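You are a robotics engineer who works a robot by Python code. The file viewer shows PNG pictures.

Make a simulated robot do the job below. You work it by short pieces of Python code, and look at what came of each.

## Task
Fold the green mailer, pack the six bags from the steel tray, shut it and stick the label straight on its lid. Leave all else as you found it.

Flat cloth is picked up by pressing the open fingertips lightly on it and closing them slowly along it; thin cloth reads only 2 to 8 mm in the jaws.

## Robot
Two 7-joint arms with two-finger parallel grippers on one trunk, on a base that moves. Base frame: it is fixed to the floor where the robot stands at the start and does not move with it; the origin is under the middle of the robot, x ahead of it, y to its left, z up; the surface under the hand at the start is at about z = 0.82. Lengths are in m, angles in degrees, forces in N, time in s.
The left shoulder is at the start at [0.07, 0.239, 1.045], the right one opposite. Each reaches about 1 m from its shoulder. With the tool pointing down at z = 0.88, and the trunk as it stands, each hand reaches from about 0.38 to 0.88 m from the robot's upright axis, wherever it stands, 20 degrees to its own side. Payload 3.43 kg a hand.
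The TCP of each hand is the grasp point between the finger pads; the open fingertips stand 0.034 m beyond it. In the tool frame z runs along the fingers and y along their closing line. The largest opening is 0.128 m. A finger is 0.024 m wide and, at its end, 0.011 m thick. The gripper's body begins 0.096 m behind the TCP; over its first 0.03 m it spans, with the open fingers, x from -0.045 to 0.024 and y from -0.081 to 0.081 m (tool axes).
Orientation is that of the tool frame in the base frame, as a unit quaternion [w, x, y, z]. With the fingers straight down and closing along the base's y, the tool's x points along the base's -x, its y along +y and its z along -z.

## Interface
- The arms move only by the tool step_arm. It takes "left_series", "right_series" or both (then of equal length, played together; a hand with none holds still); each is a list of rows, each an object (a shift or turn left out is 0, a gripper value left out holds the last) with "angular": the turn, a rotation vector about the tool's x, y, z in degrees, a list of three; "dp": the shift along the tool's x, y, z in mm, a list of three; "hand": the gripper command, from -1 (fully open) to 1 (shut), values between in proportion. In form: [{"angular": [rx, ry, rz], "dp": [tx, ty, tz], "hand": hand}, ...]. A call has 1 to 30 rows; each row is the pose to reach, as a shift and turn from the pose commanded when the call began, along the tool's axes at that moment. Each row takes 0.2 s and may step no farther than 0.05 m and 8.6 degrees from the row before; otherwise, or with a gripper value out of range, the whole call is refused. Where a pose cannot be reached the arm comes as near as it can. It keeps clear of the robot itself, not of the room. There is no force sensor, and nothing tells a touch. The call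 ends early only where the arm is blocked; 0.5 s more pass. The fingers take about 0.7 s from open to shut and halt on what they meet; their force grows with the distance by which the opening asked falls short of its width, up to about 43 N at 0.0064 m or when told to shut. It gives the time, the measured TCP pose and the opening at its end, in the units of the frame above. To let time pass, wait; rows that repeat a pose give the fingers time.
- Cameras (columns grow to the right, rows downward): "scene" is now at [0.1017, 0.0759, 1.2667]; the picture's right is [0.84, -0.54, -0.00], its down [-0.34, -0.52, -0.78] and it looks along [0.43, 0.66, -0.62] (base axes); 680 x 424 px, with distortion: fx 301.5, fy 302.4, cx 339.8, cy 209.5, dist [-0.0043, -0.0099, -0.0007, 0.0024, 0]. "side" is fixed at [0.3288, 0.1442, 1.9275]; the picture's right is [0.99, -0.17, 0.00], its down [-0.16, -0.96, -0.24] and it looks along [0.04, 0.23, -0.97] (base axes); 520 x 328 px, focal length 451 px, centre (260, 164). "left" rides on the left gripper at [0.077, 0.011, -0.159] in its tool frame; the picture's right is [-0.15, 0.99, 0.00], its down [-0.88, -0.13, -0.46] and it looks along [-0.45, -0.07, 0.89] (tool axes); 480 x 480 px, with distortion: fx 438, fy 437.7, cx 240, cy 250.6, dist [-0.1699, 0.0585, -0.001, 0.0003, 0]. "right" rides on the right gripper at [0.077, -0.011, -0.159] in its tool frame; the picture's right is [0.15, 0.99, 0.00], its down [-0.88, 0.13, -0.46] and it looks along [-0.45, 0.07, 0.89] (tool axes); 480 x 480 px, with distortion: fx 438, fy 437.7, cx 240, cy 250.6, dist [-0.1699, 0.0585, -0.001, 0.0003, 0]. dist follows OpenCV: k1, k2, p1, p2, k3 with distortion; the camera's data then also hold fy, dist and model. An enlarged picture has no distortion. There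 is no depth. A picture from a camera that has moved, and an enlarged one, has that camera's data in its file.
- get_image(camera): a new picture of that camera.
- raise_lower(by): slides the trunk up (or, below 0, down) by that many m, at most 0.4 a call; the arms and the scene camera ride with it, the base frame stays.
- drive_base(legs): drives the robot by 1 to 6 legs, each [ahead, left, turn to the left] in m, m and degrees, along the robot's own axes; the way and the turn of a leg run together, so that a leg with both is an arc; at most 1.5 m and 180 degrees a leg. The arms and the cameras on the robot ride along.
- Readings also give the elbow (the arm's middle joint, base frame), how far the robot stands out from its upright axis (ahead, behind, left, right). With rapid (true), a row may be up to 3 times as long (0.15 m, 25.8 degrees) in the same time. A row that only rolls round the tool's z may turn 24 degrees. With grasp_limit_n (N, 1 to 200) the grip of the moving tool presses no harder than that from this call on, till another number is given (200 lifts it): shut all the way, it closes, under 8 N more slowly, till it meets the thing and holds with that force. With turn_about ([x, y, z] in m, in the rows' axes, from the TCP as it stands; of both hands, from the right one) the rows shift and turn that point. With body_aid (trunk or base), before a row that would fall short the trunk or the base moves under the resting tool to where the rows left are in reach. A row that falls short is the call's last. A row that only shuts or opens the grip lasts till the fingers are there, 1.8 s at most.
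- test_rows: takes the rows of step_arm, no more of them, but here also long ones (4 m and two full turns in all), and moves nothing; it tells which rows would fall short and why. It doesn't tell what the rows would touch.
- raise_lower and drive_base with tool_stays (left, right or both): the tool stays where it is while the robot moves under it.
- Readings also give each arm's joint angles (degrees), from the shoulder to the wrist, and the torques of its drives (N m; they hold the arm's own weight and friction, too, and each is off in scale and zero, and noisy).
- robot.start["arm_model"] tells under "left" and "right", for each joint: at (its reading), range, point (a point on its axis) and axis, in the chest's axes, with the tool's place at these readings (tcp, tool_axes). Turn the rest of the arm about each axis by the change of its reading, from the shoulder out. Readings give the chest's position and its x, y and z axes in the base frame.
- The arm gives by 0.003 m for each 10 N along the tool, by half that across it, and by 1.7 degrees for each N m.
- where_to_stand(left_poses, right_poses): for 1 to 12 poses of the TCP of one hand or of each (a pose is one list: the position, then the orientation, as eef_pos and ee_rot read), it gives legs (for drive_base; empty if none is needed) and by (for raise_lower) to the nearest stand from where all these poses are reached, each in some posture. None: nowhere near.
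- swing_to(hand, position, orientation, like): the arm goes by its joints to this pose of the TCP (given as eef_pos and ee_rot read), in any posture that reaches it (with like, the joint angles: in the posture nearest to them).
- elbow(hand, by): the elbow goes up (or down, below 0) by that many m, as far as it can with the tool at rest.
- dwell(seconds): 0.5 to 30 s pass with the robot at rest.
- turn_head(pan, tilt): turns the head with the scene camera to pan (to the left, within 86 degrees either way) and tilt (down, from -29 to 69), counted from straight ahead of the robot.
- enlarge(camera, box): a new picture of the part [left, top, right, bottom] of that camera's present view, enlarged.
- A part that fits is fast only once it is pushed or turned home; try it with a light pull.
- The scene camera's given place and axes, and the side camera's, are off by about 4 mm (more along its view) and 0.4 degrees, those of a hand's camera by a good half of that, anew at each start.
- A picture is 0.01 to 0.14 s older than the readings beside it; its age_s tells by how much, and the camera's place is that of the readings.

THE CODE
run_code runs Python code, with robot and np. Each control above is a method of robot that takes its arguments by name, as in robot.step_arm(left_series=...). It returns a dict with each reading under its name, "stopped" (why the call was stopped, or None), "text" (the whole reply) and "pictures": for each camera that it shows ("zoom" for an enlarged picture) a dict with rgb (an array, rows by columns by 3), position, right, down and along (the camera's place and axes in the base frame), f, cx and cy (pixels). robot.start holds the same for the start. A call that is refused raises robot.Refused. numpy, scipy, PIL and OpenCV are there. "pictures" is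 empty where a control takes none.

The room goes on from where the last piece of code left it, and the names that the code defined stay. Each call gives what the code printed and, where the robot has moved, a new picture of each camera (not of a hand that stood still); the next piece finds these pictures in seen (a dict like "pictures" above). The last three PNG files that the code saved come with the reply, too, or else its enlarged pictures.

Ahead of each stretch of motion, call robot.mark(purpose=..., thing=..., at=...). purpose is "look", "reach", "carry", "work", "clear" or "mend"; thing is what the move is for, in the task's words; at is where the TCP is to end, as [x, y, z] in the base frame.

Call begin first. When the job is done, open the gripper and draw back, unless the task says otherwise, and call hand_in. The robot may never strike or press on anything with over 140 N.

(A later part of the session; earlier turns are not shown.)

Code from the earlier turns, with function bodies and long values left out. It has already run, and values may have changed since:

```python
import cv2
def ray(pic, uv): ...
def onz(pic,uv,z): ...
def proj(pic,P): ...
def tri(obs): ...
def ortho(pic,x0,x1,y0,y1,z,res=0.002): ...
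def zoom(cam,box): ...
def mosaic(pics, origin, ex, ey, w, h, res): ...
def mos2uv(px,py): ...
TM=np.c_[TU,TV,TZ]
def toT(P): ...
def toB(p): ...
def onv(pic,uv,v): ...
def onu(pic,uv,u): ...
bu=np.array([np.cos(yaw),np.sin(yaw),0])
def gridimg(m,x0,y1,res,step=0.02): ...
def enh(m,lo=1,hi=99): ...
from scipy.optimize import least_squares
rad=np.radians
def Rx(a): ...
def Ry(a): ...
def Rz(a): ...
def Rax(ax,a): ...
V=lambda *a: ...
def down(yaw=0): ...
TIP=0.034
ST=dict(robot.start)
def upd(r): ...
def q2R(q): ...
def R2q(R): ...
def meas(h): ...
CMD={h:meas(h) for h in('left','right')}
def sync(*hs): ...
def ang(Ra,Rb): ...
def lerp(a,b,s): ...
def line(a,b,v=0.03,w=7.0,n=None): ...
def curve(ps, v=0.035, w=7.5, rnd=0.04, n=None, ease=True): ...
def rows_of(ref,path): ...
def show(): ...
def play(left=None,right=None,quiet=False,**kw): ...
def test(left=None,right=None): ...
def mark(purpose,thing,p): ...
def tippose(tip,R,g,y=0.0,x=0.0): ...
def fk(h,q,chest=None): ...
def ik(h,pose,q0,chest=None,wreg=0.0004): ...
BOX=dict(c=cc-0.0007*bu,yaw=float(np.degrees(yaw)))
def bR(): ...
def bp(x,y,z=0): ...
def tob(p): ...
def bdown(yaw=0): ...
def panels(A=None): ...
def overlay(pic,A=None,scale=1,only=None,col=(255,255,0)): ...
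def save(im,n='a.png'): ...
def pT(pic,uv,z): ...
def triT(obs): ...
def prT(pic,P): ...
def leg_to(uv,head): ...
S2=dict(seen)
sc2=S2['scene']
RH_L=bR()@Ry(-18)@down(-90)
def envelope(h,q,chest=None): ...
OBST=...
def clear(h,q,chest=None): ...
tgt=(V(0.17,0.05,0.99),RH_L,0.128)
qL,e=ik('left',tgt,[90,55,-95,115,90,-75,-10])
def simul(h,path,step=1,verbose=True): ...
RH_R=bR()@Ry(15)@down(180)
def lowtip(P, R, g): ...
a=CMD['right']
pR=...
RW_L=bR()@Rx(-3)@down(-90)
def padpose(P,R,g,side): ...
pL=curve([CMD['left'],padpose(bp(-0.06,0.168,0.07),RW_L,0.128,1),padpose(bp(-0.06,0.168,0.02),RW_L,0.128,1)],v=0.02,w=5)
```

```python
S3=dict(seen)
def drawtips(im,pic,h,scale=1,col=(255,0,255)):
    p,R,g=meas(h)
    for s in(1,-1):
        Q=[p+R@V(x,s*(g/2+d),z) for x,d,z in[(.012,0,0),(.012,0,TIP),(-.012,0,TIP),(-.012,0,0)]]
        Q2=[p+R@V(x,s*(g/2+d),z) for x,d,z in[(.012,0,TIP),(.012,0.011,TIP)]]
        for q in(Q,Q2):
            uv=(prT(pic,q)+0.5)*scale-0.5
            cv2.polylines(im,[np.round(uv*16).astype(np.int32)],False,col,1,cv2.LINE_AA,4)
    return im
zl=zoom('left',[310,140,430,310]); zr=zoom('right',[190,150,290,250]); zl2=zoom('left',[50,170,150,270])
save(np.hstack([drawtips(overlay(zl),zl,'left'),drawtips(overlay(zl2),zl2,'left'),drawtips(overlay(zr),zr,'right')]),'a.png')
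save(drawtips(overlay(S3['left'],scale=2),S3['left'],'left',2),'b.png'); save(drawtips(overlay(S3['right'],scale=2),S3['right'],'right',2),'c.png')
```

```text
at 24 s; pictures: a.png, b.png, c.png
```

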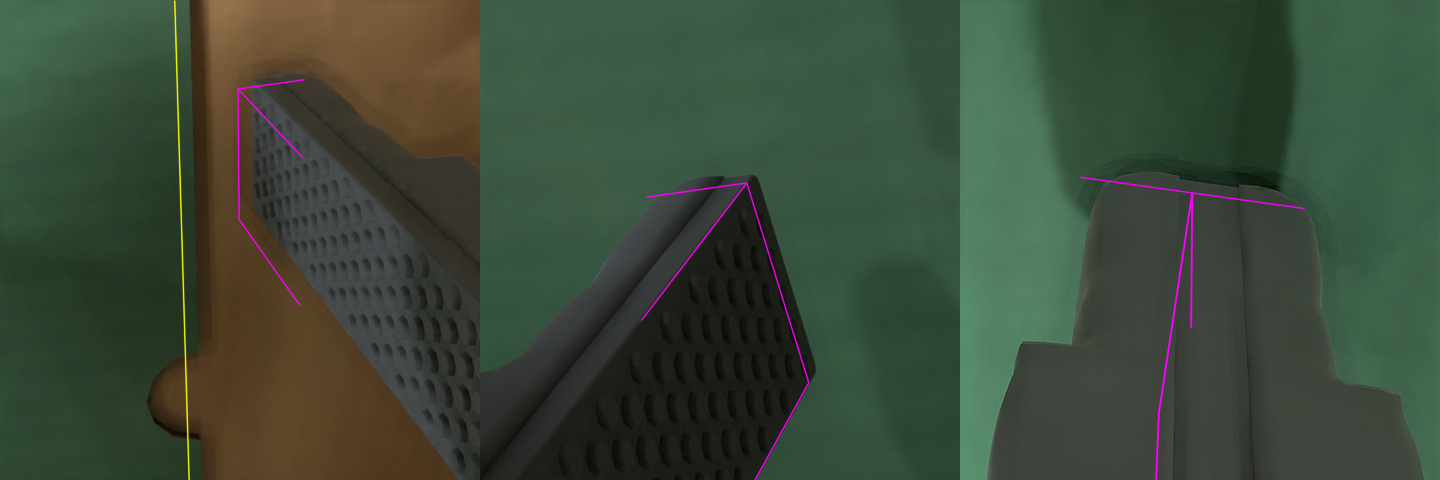

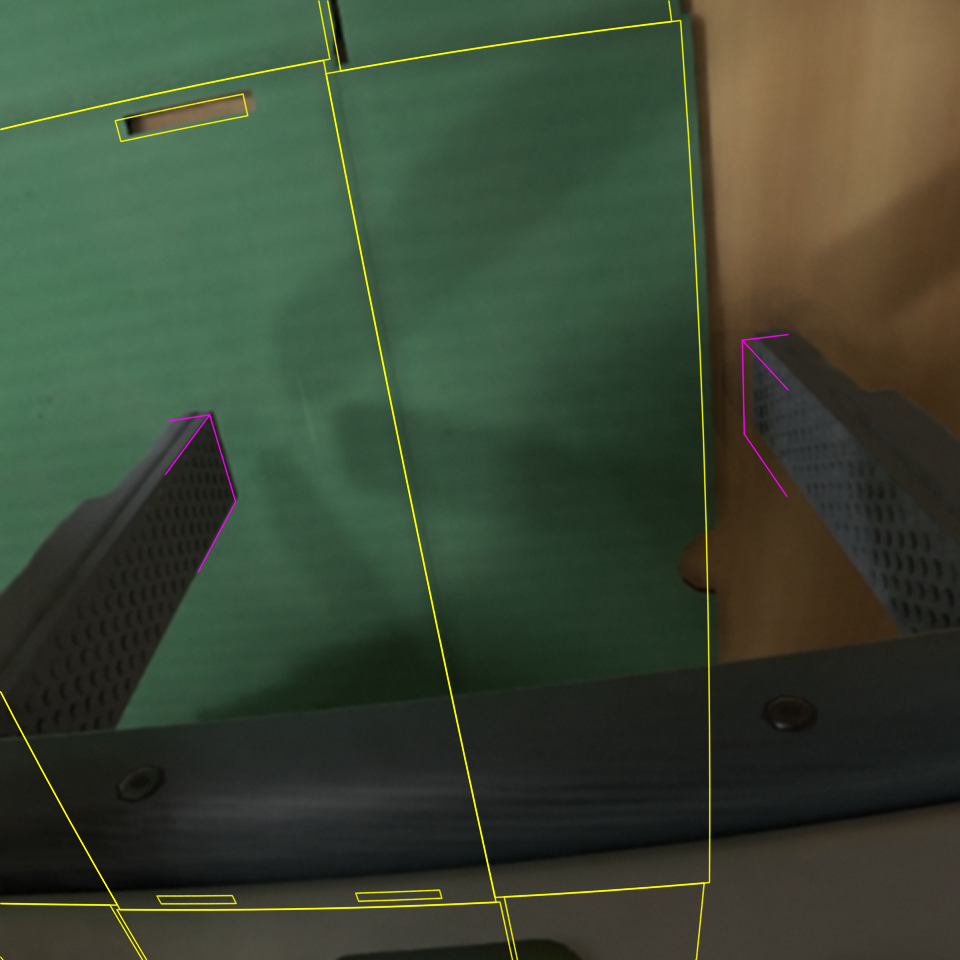

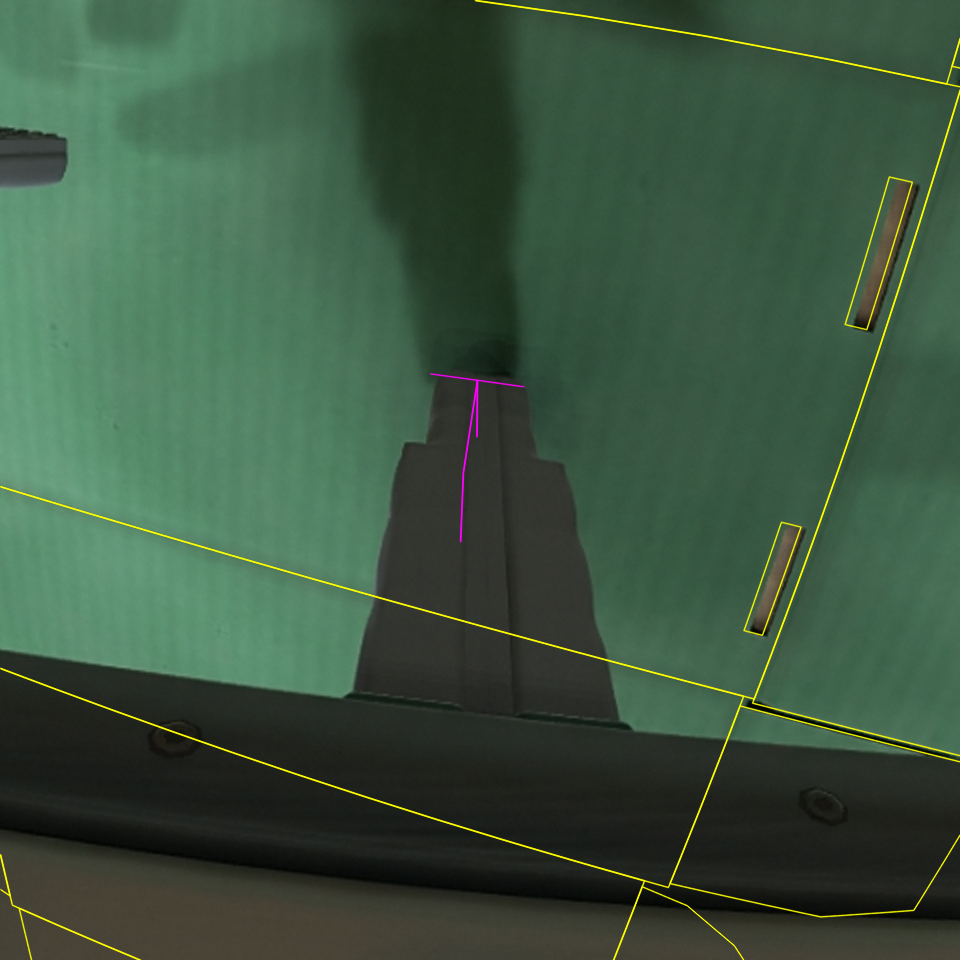

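```python
CAMFIX={'left':(-0.0018,0.0009),'right':(-0.0017,0.0011)}
SIDEFIX=TM@(-0.006*bu)
def fix(pic,cam):
    if pic.get('fixed'): return pic
    p=dict(pic); p['fixed']=True
    if cam in CAMFIX: a,b=CAMFIX[cam]; p['position']=pic['position']+a*pic['right']+b*pic['down']
    if cam=='side': p['position']=pic['position']+SIDEFIX
    return p
def zoom(cam,box): return fix(robot.enlarge(camera=cam, box=[int(b) for b in box])['pictures']['zoom'],cam)
def pic(cam):
    r=robot.get_image(camera=cam); return fix(r['pictures'][cam],cam)
def lowest(h):
    p,R,g=meas(h); return min((p+R@V(x,y,TIP))[2] for x in(-.012,.012) for y in(-g/2-.011,g/2+.011))
tg=lowtip(bp(0.06,-0.015,-0.005),RH_R,0)
mark('work','green mailer',tg[0])
pR=line(CMD['right'],tg,v=0.005)
pL=line(CMD['left'],padpose(bp(-0.06,0.168,0.008),RW_L,0.128,1),n=len(pR))
r=play(left=pL,right=pR); print(lowest('left'),lowest('right'),ST['right_joint torques'])
```

```text
left p [0.1516 0.2239 0.8772] err mm [ 1.6 -0.9 -0.1] rot err [-0.  -0.2  0.1] gap 0.1281 elbow [-0.062 -0.023  1.184] q [82.9, 45.2, -95.8, 85.1, 88.3, -80.3, -38.6]
right p [0.2915 0.1197 0.8688] err mm [-0.2  0.4  6.1] rot err [ 0.4  0.1 -0. ] gap 0.0 elbow [ 0.667 -0.     1.081] q [69.2, -0.3, -80.8, 80.9, -106.8, 81.2, 67.1]
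0.8391904889399885 0.833022783009349 [18.06, -0.96, 3.67, 2.73, 0.09, 0.49, 0.23]
at 25 s; pictures: scene, right, left, side
```

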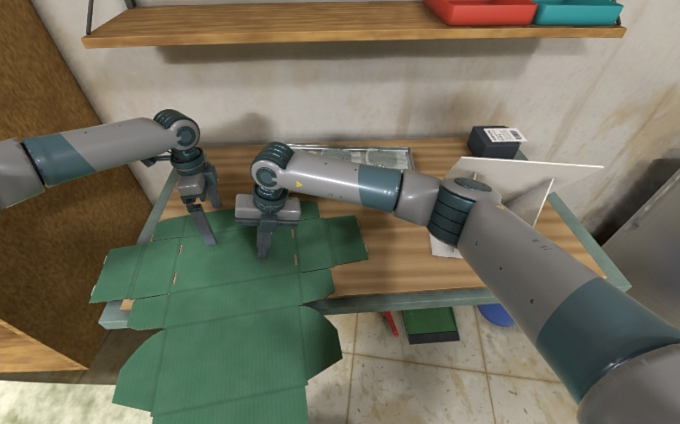

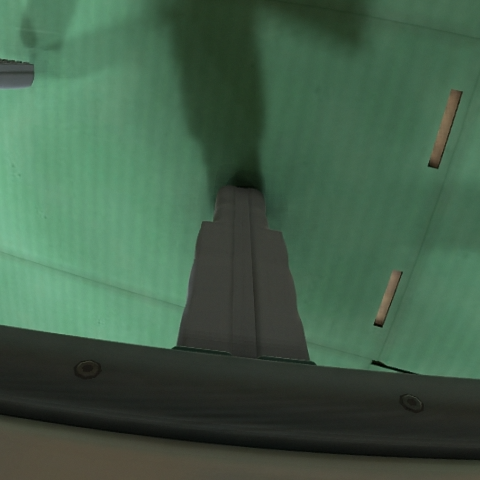

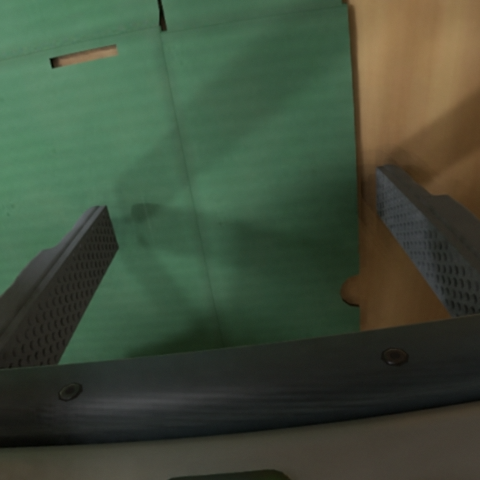

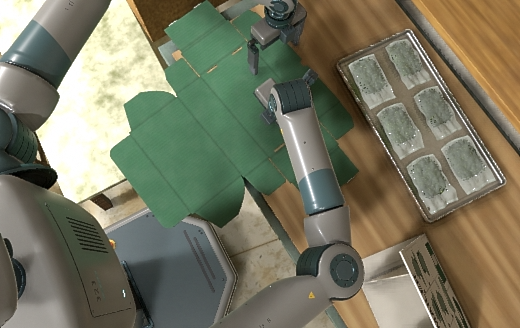

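```python
BOX['c'][2]=0.833
def profile(pic,P0,P1,dirv,half=0.008,step=0.00025,n=40):
    # mean colour along segment P0-P1 as function of offset along dirv
    offs=np.arange(-half,half+1e-9,step); out=[]
    for o in offs:
        uv=prT(pic,np.linspace(P0,P1,n)+o*np.array(dirv)).astype(np.float32)
        out.append(cv2.remap(np.ascontiguousarray(pic['rgb']),uv[:,:1],uv[:,1:],cv2.INTER_LINEAR).reshape(-1,3).mean(0))
    return offs,np.array(out)
zl=zoom('left',[140,0,400,260])
o,c=profile(zl,bp(-0.13,0.160),bp(-0.08,0.160),bR()[:,1]); g=c[:,1]-c[:,0]; print('edge',o[np.argmin(np.gradient(g))])
o,c=profile(zl,bp(-0.13,0.079),bp(-0.08,0.079),bR()[:,1]); g=c.sum(1); print('crease',o[np.argmin(g-np.polyval(np.polyfit(o,g,2),o))])
save(drawtips(overlay(zl,scale=2),zl,'left',2),'a.png')
```

```text
edge 0.0005000000000000074
crease 0.0007500000000000076
at 25 s; pictures: a.png
```

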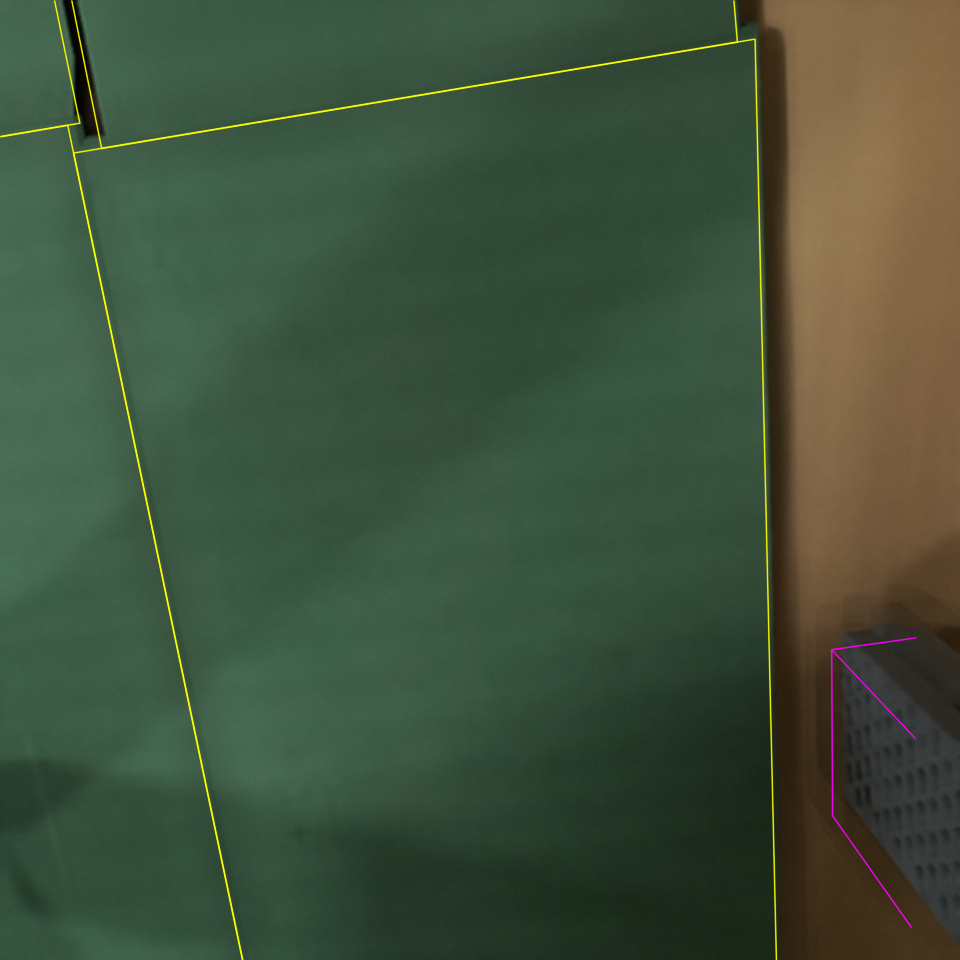

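```python
BOX['c']=bp(0,0.0005,0)
X=-0.06
pL=line(CMD['left'],padpose(bp(X,0.166,-0.004),RW_L,0.128,1),v=0.005)
pL+=line(pL[-1],padpose(bp(X,0.1575,-0.004),RW_L,0.128,1),v=0.003)
pL+=[pL[-1]]
for t in [1.5,4,8,13,19,26,33,40,47,54,61,68]:
    rr=0.0785
    pL.append(padpose(bp(X,0.079+rr*np.cos(rad(t)),-0.003+rr*np.sin(rad(t))),RW_L,0.128,1))
mark('work','front wall of the mailer',pL[-1][0])
r=play(left=pL)
```

```text
left p [0.1569 0.1644 0.9405] err mm [ 0.2 -1.7  0.4] rot err [-0.1  0.1  0.2] gap 0.1281 elbow [-0.095 -0.048  1.214] q [89.1, 51.1, -95.4, 100.7, 90.9, -85.5, -29.3]
right p [0.2901 0.1186 0.8703] err mm [-1.6 -0.8  7.6] rot err [ 0.3  0.  -0.1] gap 0.0 elbow [0.668 0.001 1.079] q [69.7, -0.3, -80.5, 81.1, -106.4, 81.7, 67.3]
at 30 s; pictures: scene, left, side
```

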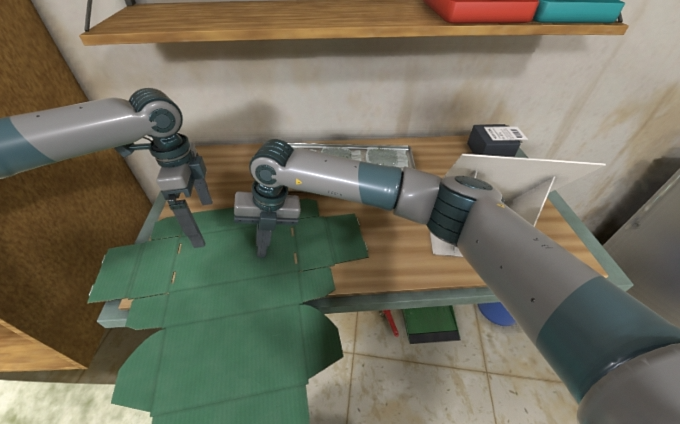

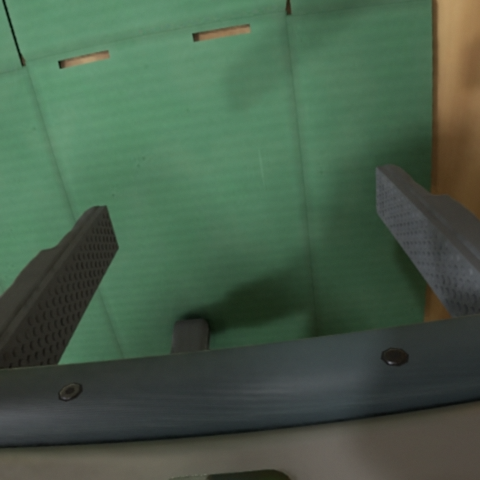

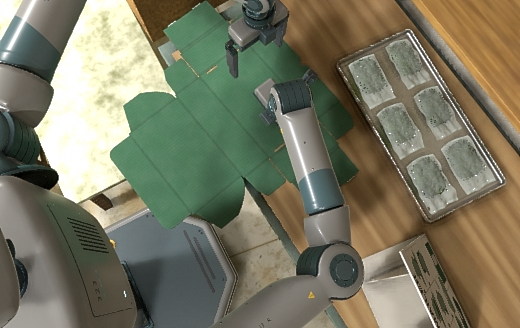

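```python
S4={k:fix(v,k) for k,v in seen.items()}
a=S3['side']['rgb'].astype(float); b=S4['side']['rgb'].astype(float)
for name,(x0,y0,x1,y1) in dict(lid=(105,130,200,235),left=(160,35,200,100),right=(290,170,330,215),tray=(400,100,500,220)).items():
    A_=a[y0:y1,x0:x1].mean(2).astype(np.float32); B_=b[y0:y1,x0:x1].mean(2).astype(np.float32)
    w=np.eye(2,3,dtype=np.float32); cc_,w=cv2.findTransformECC(A_,B_,w,cv2.MOTION_TRANSLATION); print(name,w[:,2]*2.55,'mm')
zl=zoom('left',[200,0,480,280])
o,c=profile(zl,bp(-0.13,0.160),bp(-0.08,0.160),bR()[:,1]); g=c[:,1]-c[:,0]; print('edge',o[np.argmin(np.gradient(g))])
o,c=profile(zl,bp(-0.13,0.079),bp(-0.08,0.079),bR()[:,1]); g=c.sum(1); print('crease',o[np.argmin(g-np.polyval(np.polyfit(o,g,2),o))])
save(drawtips(overlay(zl,scale=2),zl,'left',2),'a.png')
z=zoom('scene',[140,180,250,250]); save(z['rgb'],'b.png')
```

```text
lid [-0.2278  0.6806] mm
left [-0.8908  1.1731] mm
right [-2.768   4.9733] mm
tray [-0.0367  0.0176] mm
edge -0.0024999999999999953
crease -0.0029999999999999957
at 30 s; pictures: a.png, b.png
```

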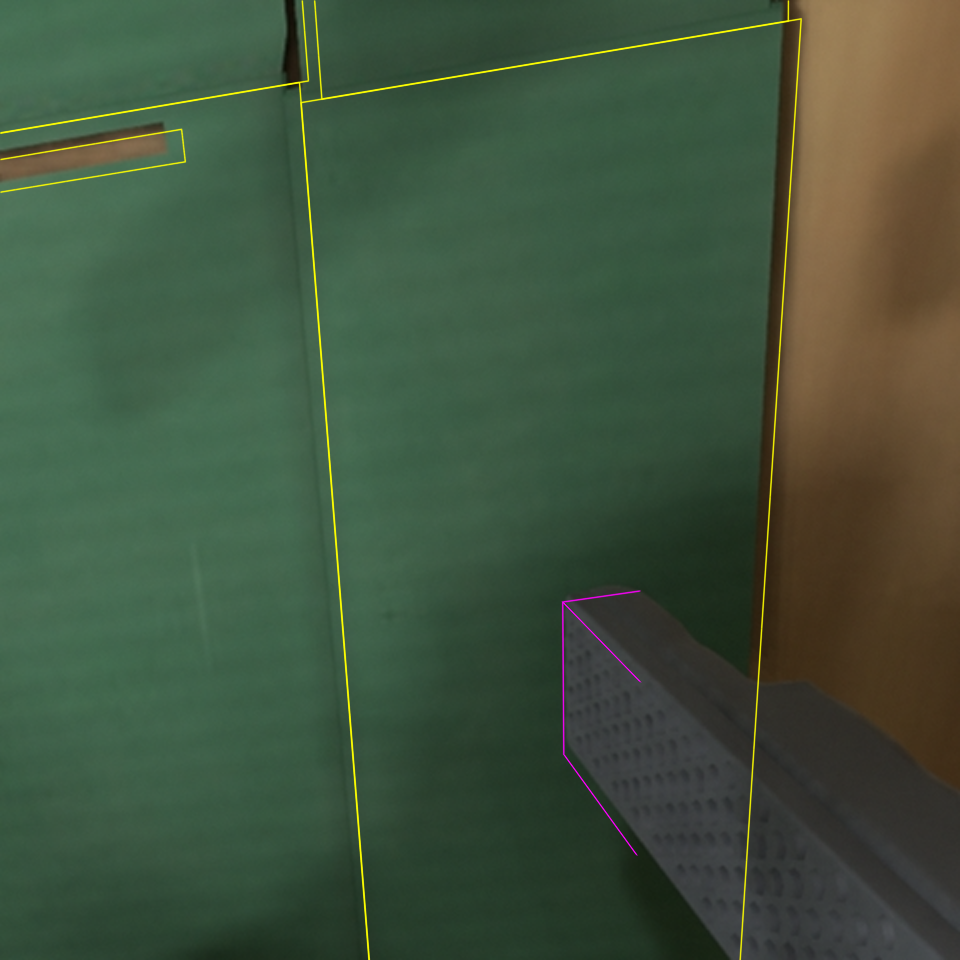

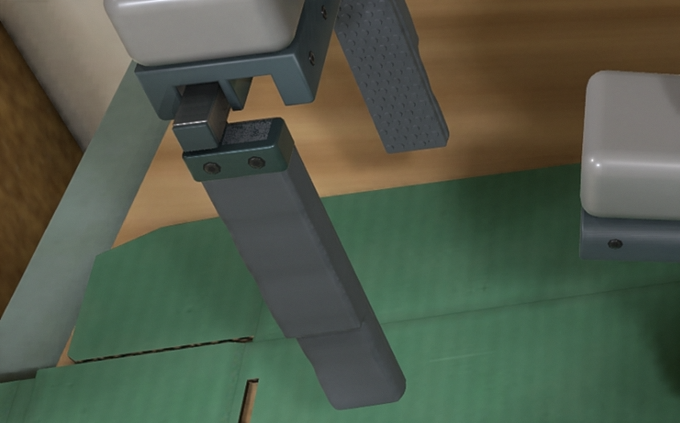

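```python
BOX['c']=bp(-0.0005,-0.001,0)
X=-0.05
RW_L=bR()@Rx(-2.5)@down(-90)
pL=curve([CMD['left'],padpose(bp(X,0.166,0.03),RW_L,0.128,1),padpose(bp(X,0.165,-0.0045),RW_L,0.128,1)],v=0.02,rnd=0.02)
mark('mend','front wall of the mailer',pL[-1][0])
r=play(left=pL); print('low',lowest('left'))
z0=zoom('left',[330,140,450,260]); z0=drawtips(overlay(z0),z0,'left')
p=CMD['left']; r=play(left=[(p[0],p[1],0.104)]*3,grasp_limit_n=6); print('low',lowest('left'))
z1=zoom('left',[330,140,450,260]); z1=drawtips(overlay(z1),z1,'left')
save(np.hstack([z0,z1]),'a.png')
```

```text
left p [0.1597 0.2199 0.8687] err mm [-0.2 -2.2  3.4] rot err [ 0.2 -0.1  0.1] gap 0.1276 elbow [-0.058 -0.021  1.177] q [82.4, 44.6, -96.4, 86.1, 87.0, -79.1, -36.8]
right p [0.2901 0.1184 0.8705] err mm [-1.6 -0.9  7.8] rot err [ 0.4  0.2 -0. ] gap 0.0 elbow [ 0.667 -0.003  1.08 ] q [69.2, -0.4, -80.8, 80.8, -106.7, 81.2, 67.0]
low 0.8316927789501055
left p [0.1593 0.2248 0.8683] err mm [-0.5  2.8  3. ] rot err [ 1.  -0.1  0.3] gap 0.1053 elbow [-0.058 -0.021  1.178] q [82.4, 44.7, -96.3, 86.2, 86.3, -78.7, -36.5]
right p [0.2902 0.1181 0.8703] err mm [-1.5 -1.3  7.6] rot err [ 0.2  0.1 -0. ] gap 0.0 elbow [ 0.667 -0.003  1.08 ] q [69.3, -0.4, -80.8, 80.9, -106.5, 81.5, 67.1]
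low 0.832629732988458
at 34 s; pictures: scene, left, side, a.png
```

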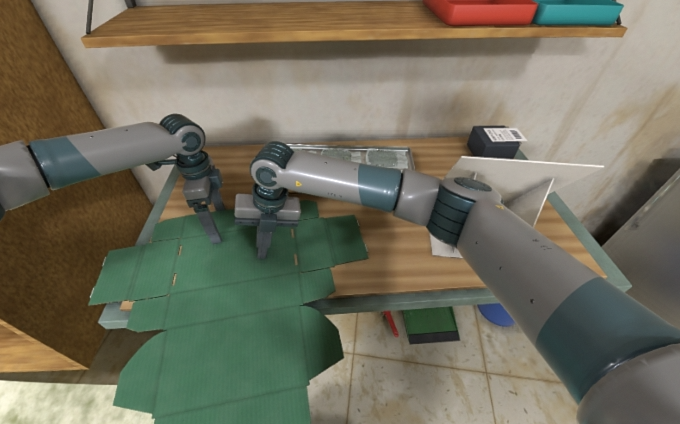

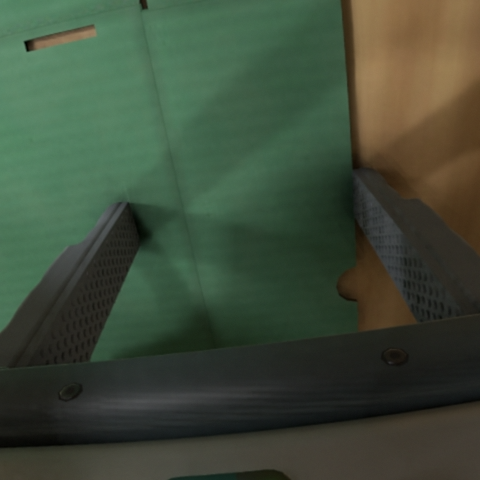

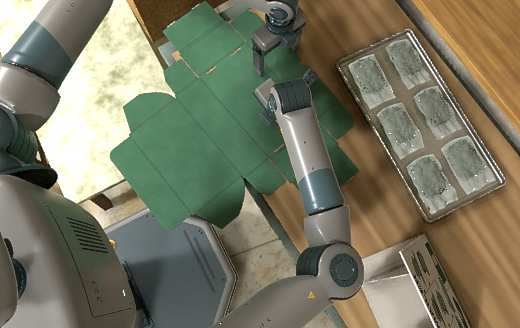

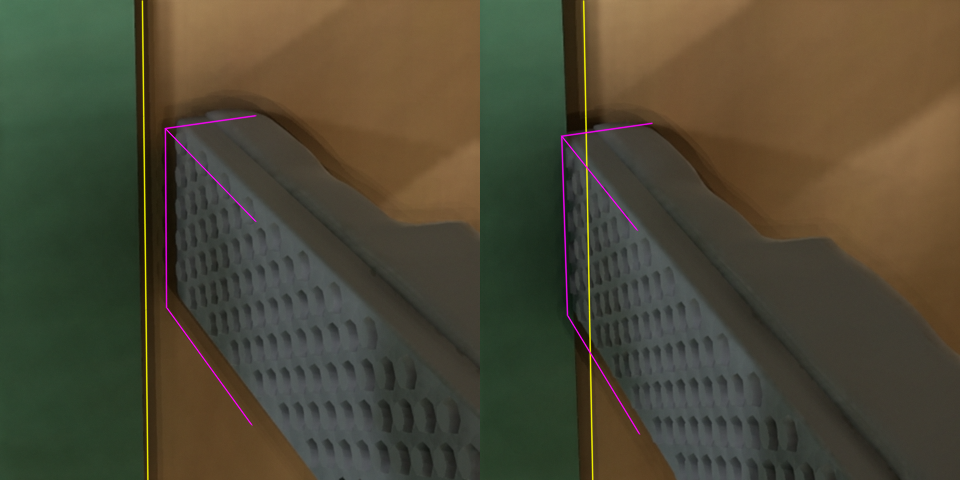

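```python
def shift(a,b,box):
    x0,y0,x1,y1=box
    A_=a['rgb'][y0:y1,x0:x1].astype(float).mean(2).astype(np.float32); B_=b['rgb'][y0:y1,x0:x1].astype(float).mean(2).astype(np.float32)
    w=np.eye(2,3,dtype=np.float32); _,w=cv2.findTransformECC(A_,B_,w,cv2.MOTION_TRANSLATION)
    m=V((x0+x1)/2,(y0+y1)/2); return (tob(pT(b,m+w[:,2],0.835)[0])-tob(pT(a,m,0.835)[0]))[:2]*1000
S5={k:fix(v,k) for k,v in seen.items()}
for name,bx in dict(lid=(105,130,135,175),left=(160,35,200,100)).items(): print(name,shift(S4['side'],S5['side'],bx))
p=CMD['left']; tip=p[0]+p[1]@V(0,0.052,TIP); print(tob(tip))
R1=bR()@Rx(-4)@down(-90)
pL=[padpose(tip+V(0,0,dz),R1,0.104,1) for dz in(0.002,0.004,0.007,0.011)]
mark('work','front wall of the mailer',pL[-1][0])
r=play(left=pL); print('low',lowest('left'))
z1=zoom('left',[300,120,450,320]); z1=drawtips(overlay(z1),z1,'left')
save(z1,'a.png'); z=zoom('scene',[140,180,250,250]); save(z['rgb'],'b.png')
```

```text
lid [ 1.912  -1.3883]
left [ 0.4347 -1.3602]
[-0.05   0.153 -0.004]
left p [0.1581 0.2245 0.8763] err mm [-1.7  1.5 -1.3] rot err [ 0.5 -0.   0.1] gap 0.1052 elbow [-0.058 -0.016  1.184] q [83.0, 44.2, -95.8, 84.6, 88.5, -81.0, -38.1]
right p [0.2914 0.1192 0.8686] err mm [-0.3 -0.1  5.9] rot err [-0.  -0.1 -0.1] gap 0.0 elbow [ 0.667 -0.001  1.081] q [69.3, -0.5, -80.8, 80.8, -106.4, 81.6, 67.1]
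low 0.8384247011621665
at 35 s; pictures: scene, left, side, a.png, b.png
```

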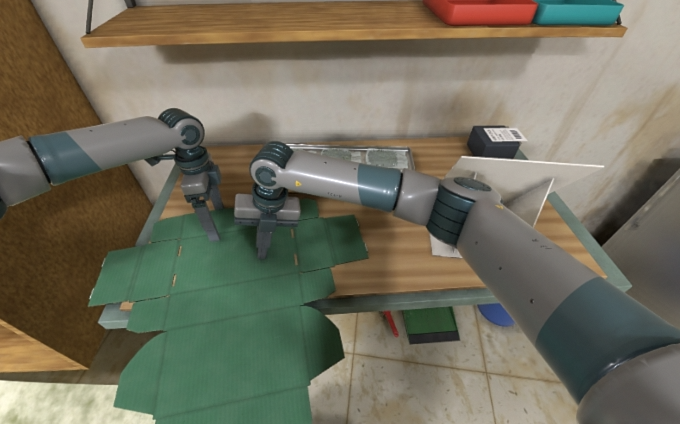

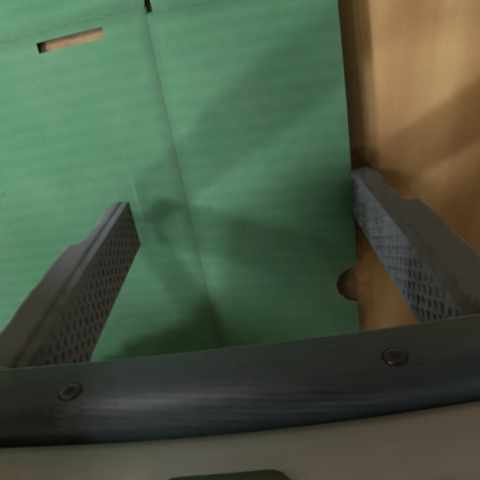

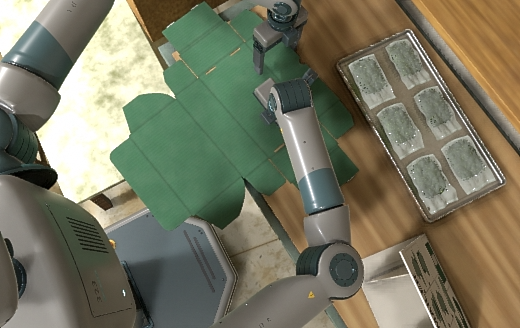

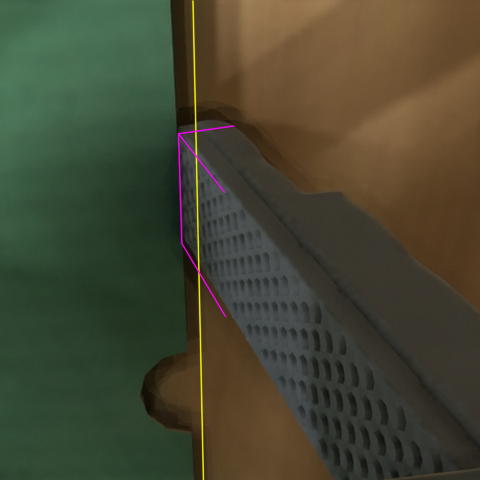

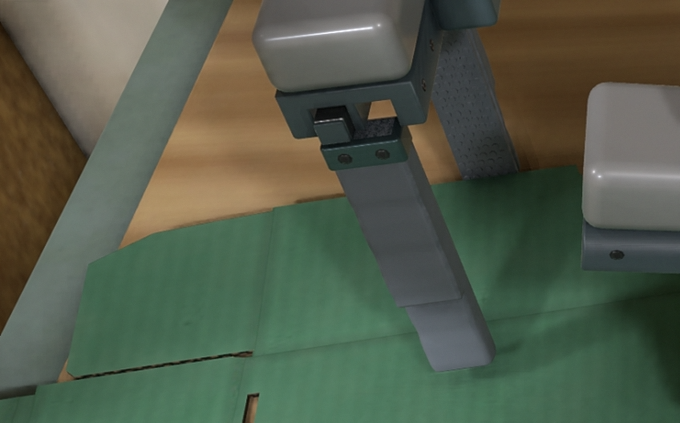

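```python
zl=zoom('left',[60,0,400,340])
def crease_off(z,P0,P1,d,half=0.01):
    o,c=profile(z,P0,P1,d,half=half); g=c.sum(1); return o[np.argmin(g-np.polyval(np.polyfit(o,g,3),o))]
o1=crease_off(zl,bp(-0.125,0.079,0.002),bp(-0.095,0.079,0.002),bR()[:,1]); o2=crease_off(zl,bp(-0.06,0.079,0.002),bp(-0.01,0.079,0.002),bR()[:,1]); print(o1,o2)
p=CMD['left']; tip=tob(p[0]+p[1]@V(0,0.052,TIP)); print(tip)
hy=0.079+o2; hz=0.001
r0=np.hypot(tip[1]-hy,tip[2]-hz); t0=np.degrees(np.arctan2(tip[2]-hz,tip[1]-hy)); print(r0,t0)
pL=[]
for t in np.linspace(t0,65,12)[1:]:
    rr=r0-0.0015*min(1,(t-t0)/20)
    pL.append(padpose(bp(X,hy+rr*np.cos(rad(t)),hz+rr*np.sin(rad(t))),R1,0.104,1))
mark('work','front wall of the mailer',pL[-1][0])
r=play(left=pL)
```

```text
-0.005249999999999996 -0.003999999999999995
[-0.05   0.153  0.007]
0.07824361699535254 4.415172480636384
left p [0.1653 0.1784 0.9421] err mm [0.4 0.7 1. ] rot err [0.1 0.1 0. ] gap 0.1046 elbow [-0.084 -0.037  1.209] q [87.3, 49.0, -93.3, 97.2, 90.7, -86.8, -30.6]
right p [0.2908 0.1189 0.8687] err mm [-0.9 -0.4  6. ] rot err [ 0. -0.  0.] gap 0.0 elbow [ 0.667 -0.001  1.081] q [69.3, -0.5, -80.8, 80.6, -106.4, 81.5, 67.0]
at 38 s; pictures: scene, left, side, 068_zoom.png
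```

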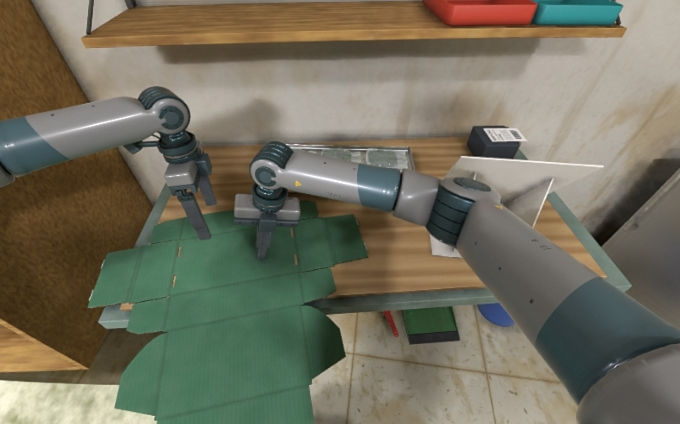

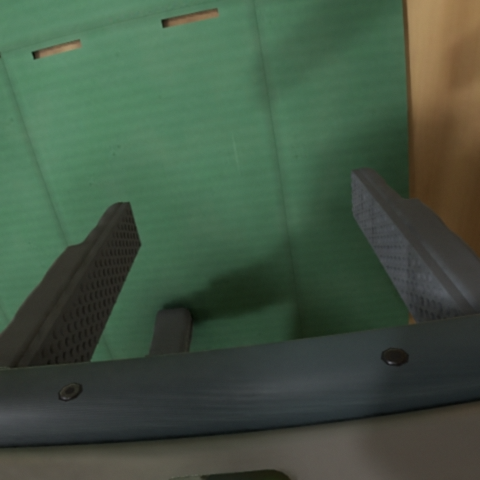

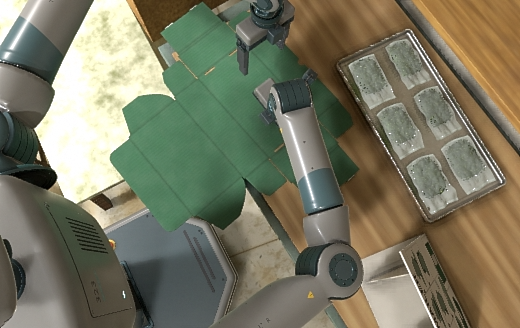

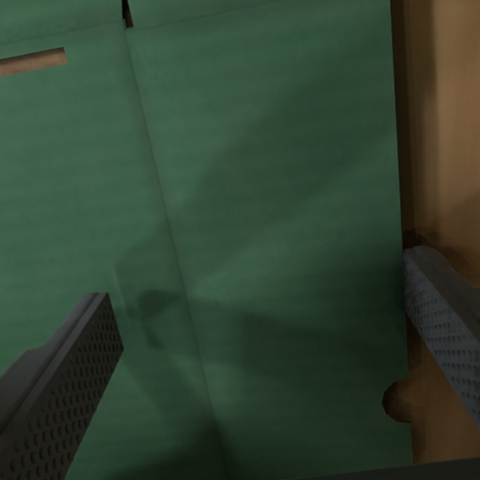

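```python
BOX['c'][2]=0.835
def greenness(rgb):
    a=rgb.astype(float); return (a[...,1]-a[...,0])/(a.sum(-1)+30)
def edgefit(pics,segs,params,x0,half=0.008,iters=2,verbose=True):
    # segs(): list of (P0,P1,outward dir) on the blank's outline, green inside; params(x) sets the model
    x=np.array(x0,float)
    for it in range(iters):
        params(x); obs=[]
        for k,(P0,P1,d) in enumerate(segs()):
            for pc in pics:
                H,W=pc['rgb'].shape[:2]; uv=prT(pc,[P0,P1])
                if (uv<3).any() or (uv[:,0]>W-4).any() or (uv[:,1]>H-4).any(): continue
                o,c=profile(pc,P0,P1,d,half=half); g=greenness(c)
                if g[:4].mean()<0.07 or g[-4:].mean()>0.03: continue
                mid=(g[:4].mean()+g[-4:].mean())/2; i=np.argmax(g<mid); off=o[i-1]+(o[i]-o[i-1])*(g[i-1]-mid)/(g[i-1]-g[i])
                obs.append((k,(P0+P1)/2+off*d))
        def f(xx):
            params(xx); S=segs(); return [((S[k][0]+S[k][1])/2-Q)@S[k][2] for k,Q in obs]
        s=least_squares(f,x,loss='soft_l1',f_scale=0.001,x_scale=[0.01,0.01,1][:len(x)]); x=s.x; params(x)
    if verbose: print('fit',x,len(obs),'res mm',(s.fun*1000).round(1))
    return x
def setbox(x): BOX['c']=V(x[0],x[1],0.835); BOX['yaw']=x[2]
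def seg(a,b,d): return (bp(*a),bp(*b),bR()@V(*d,0))
def flatsegs():
    S=[]
    for t in(1,-1):
        S+=[seg((t*.311,-.02),(t*.311,.02),(t,0)),seg((t*.25,.0755),(t*.30,.074),(0,1)),seg((t*.25,-.0755),(t*.30,-.074),(0,-1)),seg((t*.2165,.095),(t*.2165,.135),(t,0)),seg((t*.2165,-.095),(t*.2165,-.135),(t,0)),seg((t*.03,.16),(t*.13,.16),(0,1)),seg((t*.2055,-.235),(t*.2055,-.275),(t,0)),seg((t*.02,-.388),(t*.10,-.388),(0,-1))]
    return S
sd=[zoom('side',b) for b in([100,0,300,126],[100,110,300,236],[220,90,380,216])]
x=edgefit(sd,flatsegs,setbox,[BOX['c'][0],BOX['c'][1]-0.003,BOX['yaw']+2],half=0.012)
zl=zoom('left',[0,0,480,340]); save(overlay(zl,scale=2),'a.png'); save(overlay(pic('scene'),scale=2),'b.png')
print('frame corner',triT([(S2['side'],(159.5,49.5)),(sc2,(193/2,642/2))]))
```

```text
fit [0.2211 0.122  8.126 ] 12 res mm [1.3 0.3 0.3 0.4 0.8 0.6 0.1 0.9 0.2 0.7 2.3 1. ]
frame corner (array([-0.0314, -0.0221,  0.8382]), array([0.0055, 0.0055]))
at 38 s; pictures: a.png, b.png
```

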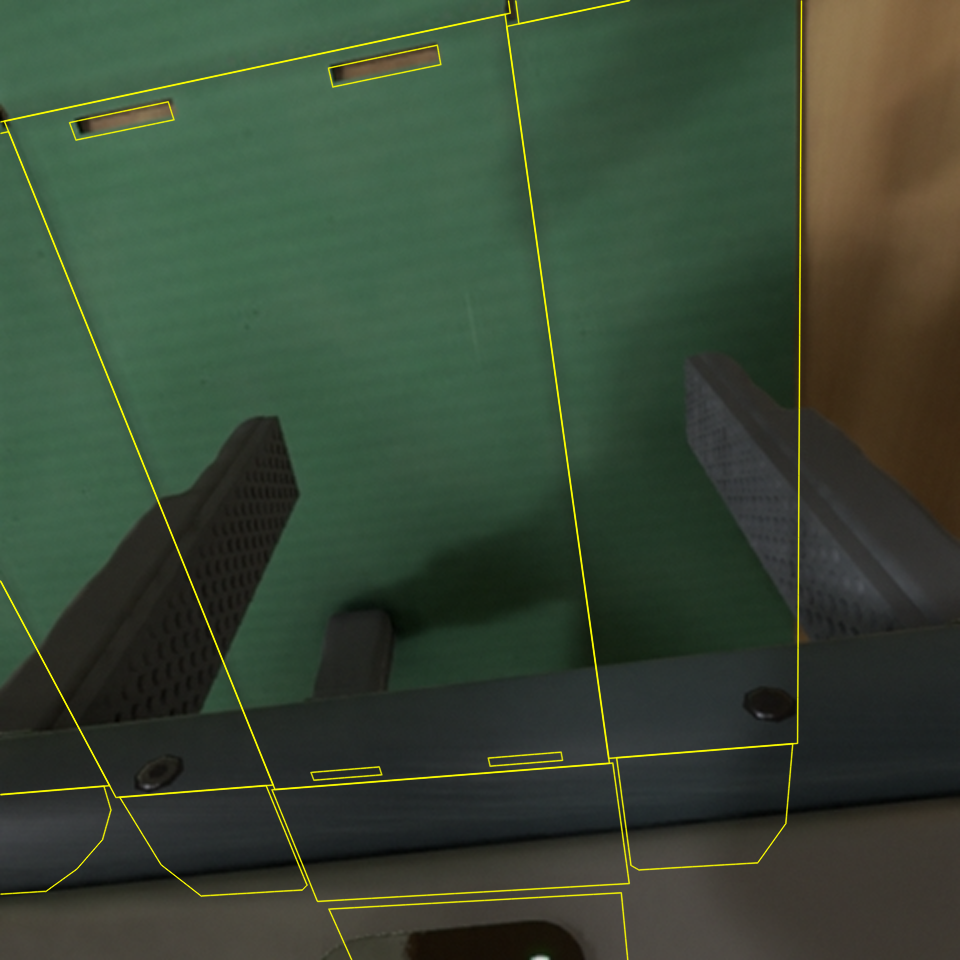

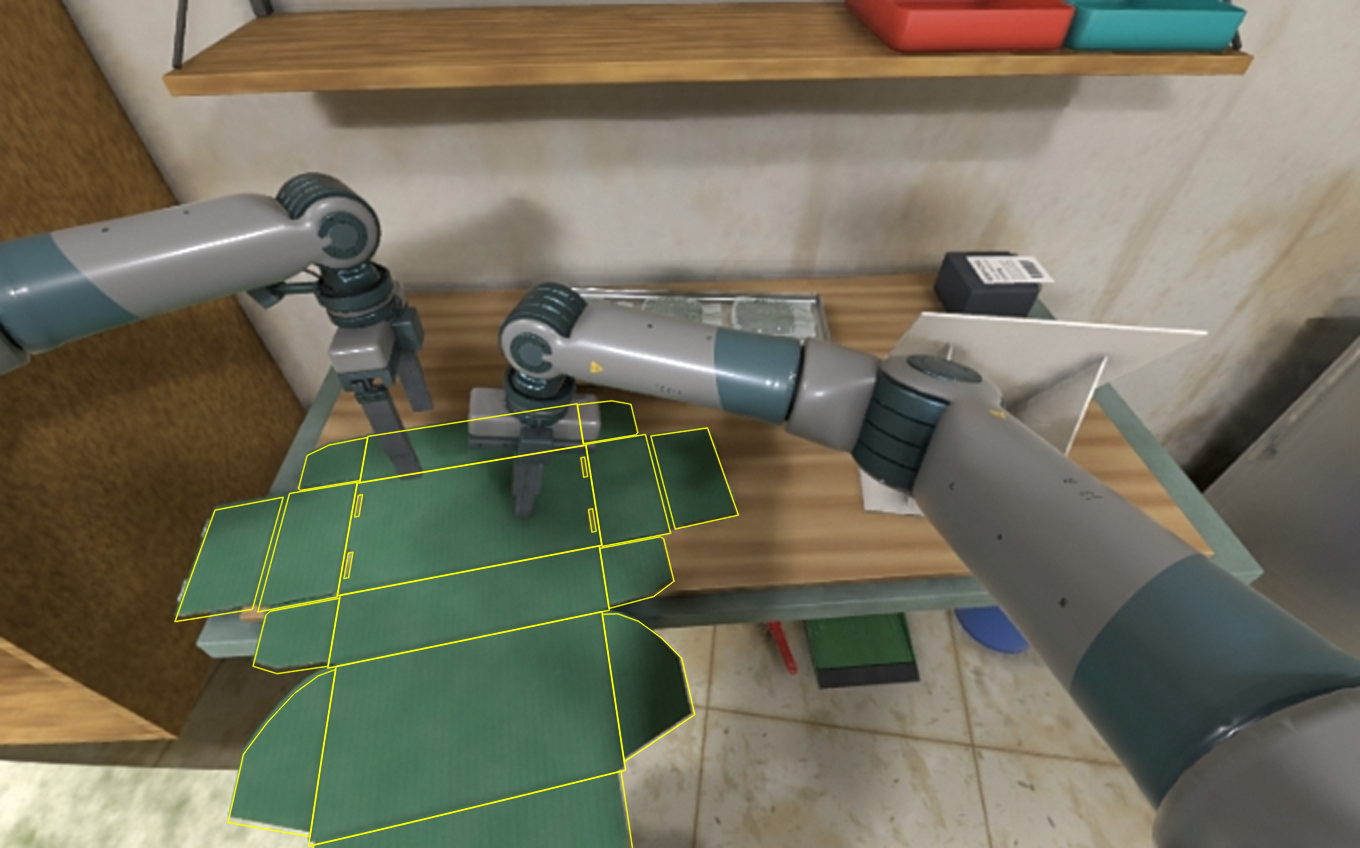

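```python
def about(pose,P,axis,a):
    R=Rax(axis,a); return (P+R@(pose[0]-P),R@pose[1],pose[2])
def frame(z,y):
    z=np.array(z,float); z/=np.linalg.norm(z); y=np.array(y,float); y=y-z*(y@z); y/=np.linalg.norm(y); return np.c_[np.cross(y,z),y,z]
for phi in(30,45):
    d=bR()@V(np.cos(rad(phi)),np.sin(rad(phi)),0)
    R0=frame(d,[0,0,1]); g=0.04
    ins=padpose(bp(-0.122,-0.212,-0.014),R0,g,-1)
    out=(ins[0]-d*0.125,R0,g)
    hi=(out[0]+V(0.02,0.02,0.07),Rax(bR()[:,0],-30)@R0,g)
    pA=curve([CMD['left'],(V(0.08,0.0,0.98),lerp(CMD['left'],out,0.45)[1],0.07),hi,out],v=0.04,w=8,rnd=0.06)+line(out,ins,v=0.03)
    pB=[about(ins,bp(0,-0.079,0),bR()[:,0],-t) for t in np.linspace(0,85,14)[1:]]
    print(phi,R0[:,0],len(pA)); Q=simul('left',pA+pB,2)
    for q in Q[::2]: print(q.round(0),fk('left',q)[0][3].round(2))
    test(left=pA+pB)
```

```text
30 [-0.6174  0.7867  0.    ] 21
ik err 6 0.08565416723929004 [ 120.  147. -138.  115.  138.  -64. -172.]
ik err 7 0.6471352673126828 [ 127.  147. -138.  110.  132.  -72. -172.]
ik err 8 0.7411708392957281 [ 128.  147. -141.  112.  130.  -69. -172.]
ik err 9 0.6335666231723117 [ 130.  147. -146.  118.  126.  -60. -172.]
ik err 10 0.6191633879604372 [ 132.  147. -147.  121.  123.  -58. -172.]
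ik err 11 0.24161152628632826 [ 130.  147. -147.  123.  126.  -54. -166.]
left end q [ 125.   95. -143.  114.  144.  -50.  -91.] elbow [-0.233 -0.327  1.197] {'unit': 0.076, 'shelf': 0.118, 'stand': 0.493, 'wall': 0.361}
[ 87.  53. -93. 102.  89. -84. -31.] [-0.1  -0.05  1.21]
[ 83.  83. -92. 136.  70. -59. -37.] [-0.22 -0.25  1.22]
[ 100.  120. -125.  138.  101.  -27. -108.] [-0.2  -0.52  1.18]
[ 120.  147. -138.  115.  138.  -64. -172.] [-0.08 -0.63  1.03]
[ 128.  147. -141.  112.  130.  -69. -172.] [-0.08 -0.6   0.99]
[ 132.  147. -147.  121.  123.  -58. -172.] [-0.07 -0.58  0.97]
[ 131.  144. -147.  127.  122.  -50. -148.] [-0.09 -0.58  0.99]
[ 125.  121. -142.  129.  124.  -43. -112.] [-0.19 -0.49  1.09]
[ 125.  100. -142.  118.  138.  -48.  -92.] [-0.23 -0.36  1.17]
test: left hand would fall short: row 12, 13, 14, 15, 16, 17, 18, 19, 20, 21 (row 12: joint 2, 7 at its end (1 is at the shoulder); short by 0.026 m and 10.0 degrees; another posture of the arm reaches the last pose; with body_aid the robot looks for a place from which the rows are in reach)
45 [-0.8     0.6001  0.    ] 21
ik err 3 0.17115084379257406 [  80.  103. -102.  144.   57.  -35.  -44.]
ik err 4 0.1381366116976158 [  76.  116. -118.  144.   46.   -7.  -54.]
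left end q [ 73.  92. -85. 121. 123. -50. -68.] elbow [-0.232 -0.314  1.226] {'unit': 0.083, 'shelf': 0.12, 'stand': 0.492, 'wall': 0.362}
[ 87.  53. -93. 103.  88. -84. -30.] [-0.1  -0.05  1.21]
[ 83.  84. -93. 140.  63. -62. -29.] [-0.22 -0.25  1.22]
[  76.  116. -118.  144.   46.   -7.  -54.] [-0.21 -0.49  1.25]
[  56.  103. -147.  127.   55.   57. -101.] [-0.23 -0.41  1.25]
[  39.   79. -145.  113.   63.   90. -125.] [-0.22 -0.29  1.13]
[  47.   76. -141.  119.   72.   79. -128.] [-0.21 -0.26  1.12]
[  54.  100. -125.  138.   79.   36. -107.] [-0.23 -0.38  1.24]
[  66.  108. -102.  141.  105.   -9.  -91.] [-0.23 -0.42  1.26]
[ 71.  96. -86. 127. 120. -43. -71.] [-0.23 -0.34  1.23]
test: left hand would fall short: row 5, 6, 7, 8, 9, 10, 11, 12, 13, 14, 15, 16, 17, 18, 19, 20, 21 (row 5: joint 4 at its end (1 is at the shoulder); short by 0.01 m and 2.0 degrees; another posture of the arm reaches the last pose; with body_aid the robot looks for a place from which the rows are in reach)
at 38 s; pictures: scene, side
```

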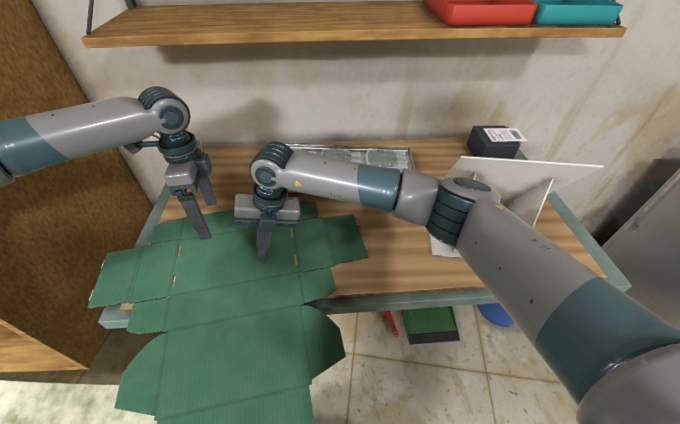

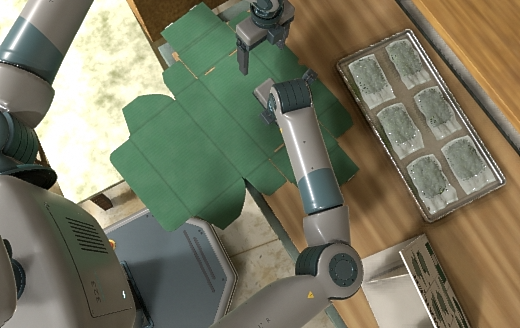

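```python
RL=bR()@Ry(-58)@down(-90)
def corner(P,R,g,x,y): return tippose(P,R,g,y=y,x=x)
ins=corner(bp(-0.120,-0.217,-0.006),RL,0,-0.012,0.011)
mid=corner(bp(-0.205,-0.217,-0.014),RL,0,-0.012,0.011)
out=corner(bp(-0.245,-0.217,0.0),RL,0,-0.012,0.011)
hi=corner(bp(-0.235,-0.20,0.07),RL,0,-0.012,0.011)
pA=curve([CMD['left'],hi,out,mid,ins],v=0.03,w=7,rnd=[0.04,0.02,0.02])
def backarc(t,s=0.138): return corner(bp(-0.120,-0.079-s*np.cos(rad(t))-0.003*np.sin(rad(t)),s*np.sin(rad(t))-0.003*np.cos(rad(t))),RL,0,-0.012,0.011)
pB=[backarc(t) for t in np.linspace(0,125,20)[1:]]
Q=simul('left',pA+pB,2)
for q in Q[::2]: print(q.round(0),fk('left',q)[0][[3,5]].round(2).ravel())
RH2=bdown(-270)
a=CMD['right']
pR=curve([a,(a[0]+V(0.005,0,0.04),a[1],0),lowtip(bp(0.262,0.01,0.04),RH2,0),lowtip(bp(0.262,0.01,0.008),RH2,0)],v=0.03,w=8,rnd=0.025)
pR+=line(pR[-1],lowtip(bp(0.262,0.01,-0.006),RH2,0),v=0.005)
print(len(pA),len(pR)); simul('right',pR,2)
test(left=pA,right=pR); test(left=pA+pB)
```

```text
left end q [  84.   82. -106.   99.  151.  -53.  -94.] elbow [-0.217 -0.242  1.209] {'unit': 0.044, 'shelf': 0.107, 'stand': 0.493, 'wall': 0.351}
[ 86.  52. -93.  99.  91. -85. -32.] [-0.1  -0.05  1.21  0.15  0.18  1.18]
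[ 79.  76. -90. 115. 100. -66. -43.] [-0.2  -0.2   1.2   0.01  0.06  1.15]
[ 75.  97. -99. 117. 125. -52. -79.] [-0.24 -0.35  1.23 -0.12 -0.06  1.1 ]
[  81.  106. -121.  108.  151.  -57. -118.] [-0.23 -0.42  1.23 -0.22 -0.16  1.01]
[  80.   97. -132.  114.  157.  -40. -126.] [-0.24 -0.36  1.21 -0.14 -0.16  0.96]
[  79.   98. -125.  123.  149.  -36. -112.] [-0.24 -0.37  1.22 -0.1  -0.15  1.  ]
[  80.  101. -115.  125.  143.  -42.  -98.] [-0.23 -0.39  1.22 -0.1  -0.12  1.05]
[  83.   98. -108.  121.  143.  -47.  -90.] [-0.24 -0.36  1.22 -0.11 -0.08  1.09]
[  85.   92. -106.  113.  146.  -51.  -89.] [-0.23 -0.31  1.22 -0.12 -0.02  1.11]
[  84.   84. -106.  102.  150.  -53.  -93.] [-0.22 -0.26  1.21 -0.13  0.05  1.09]
19 17
right end q [  68.   12.  -75.   84. -113.   97.  144.] elbow [ 0.763 -0.013  1.073] {'unit': 0.466, 'shelf': 0.135, 'stand': -0.002, 'wall': 0.358}
test: every row is in reach
test: every row is in reach
at 38 s; pictures: scene, side
```

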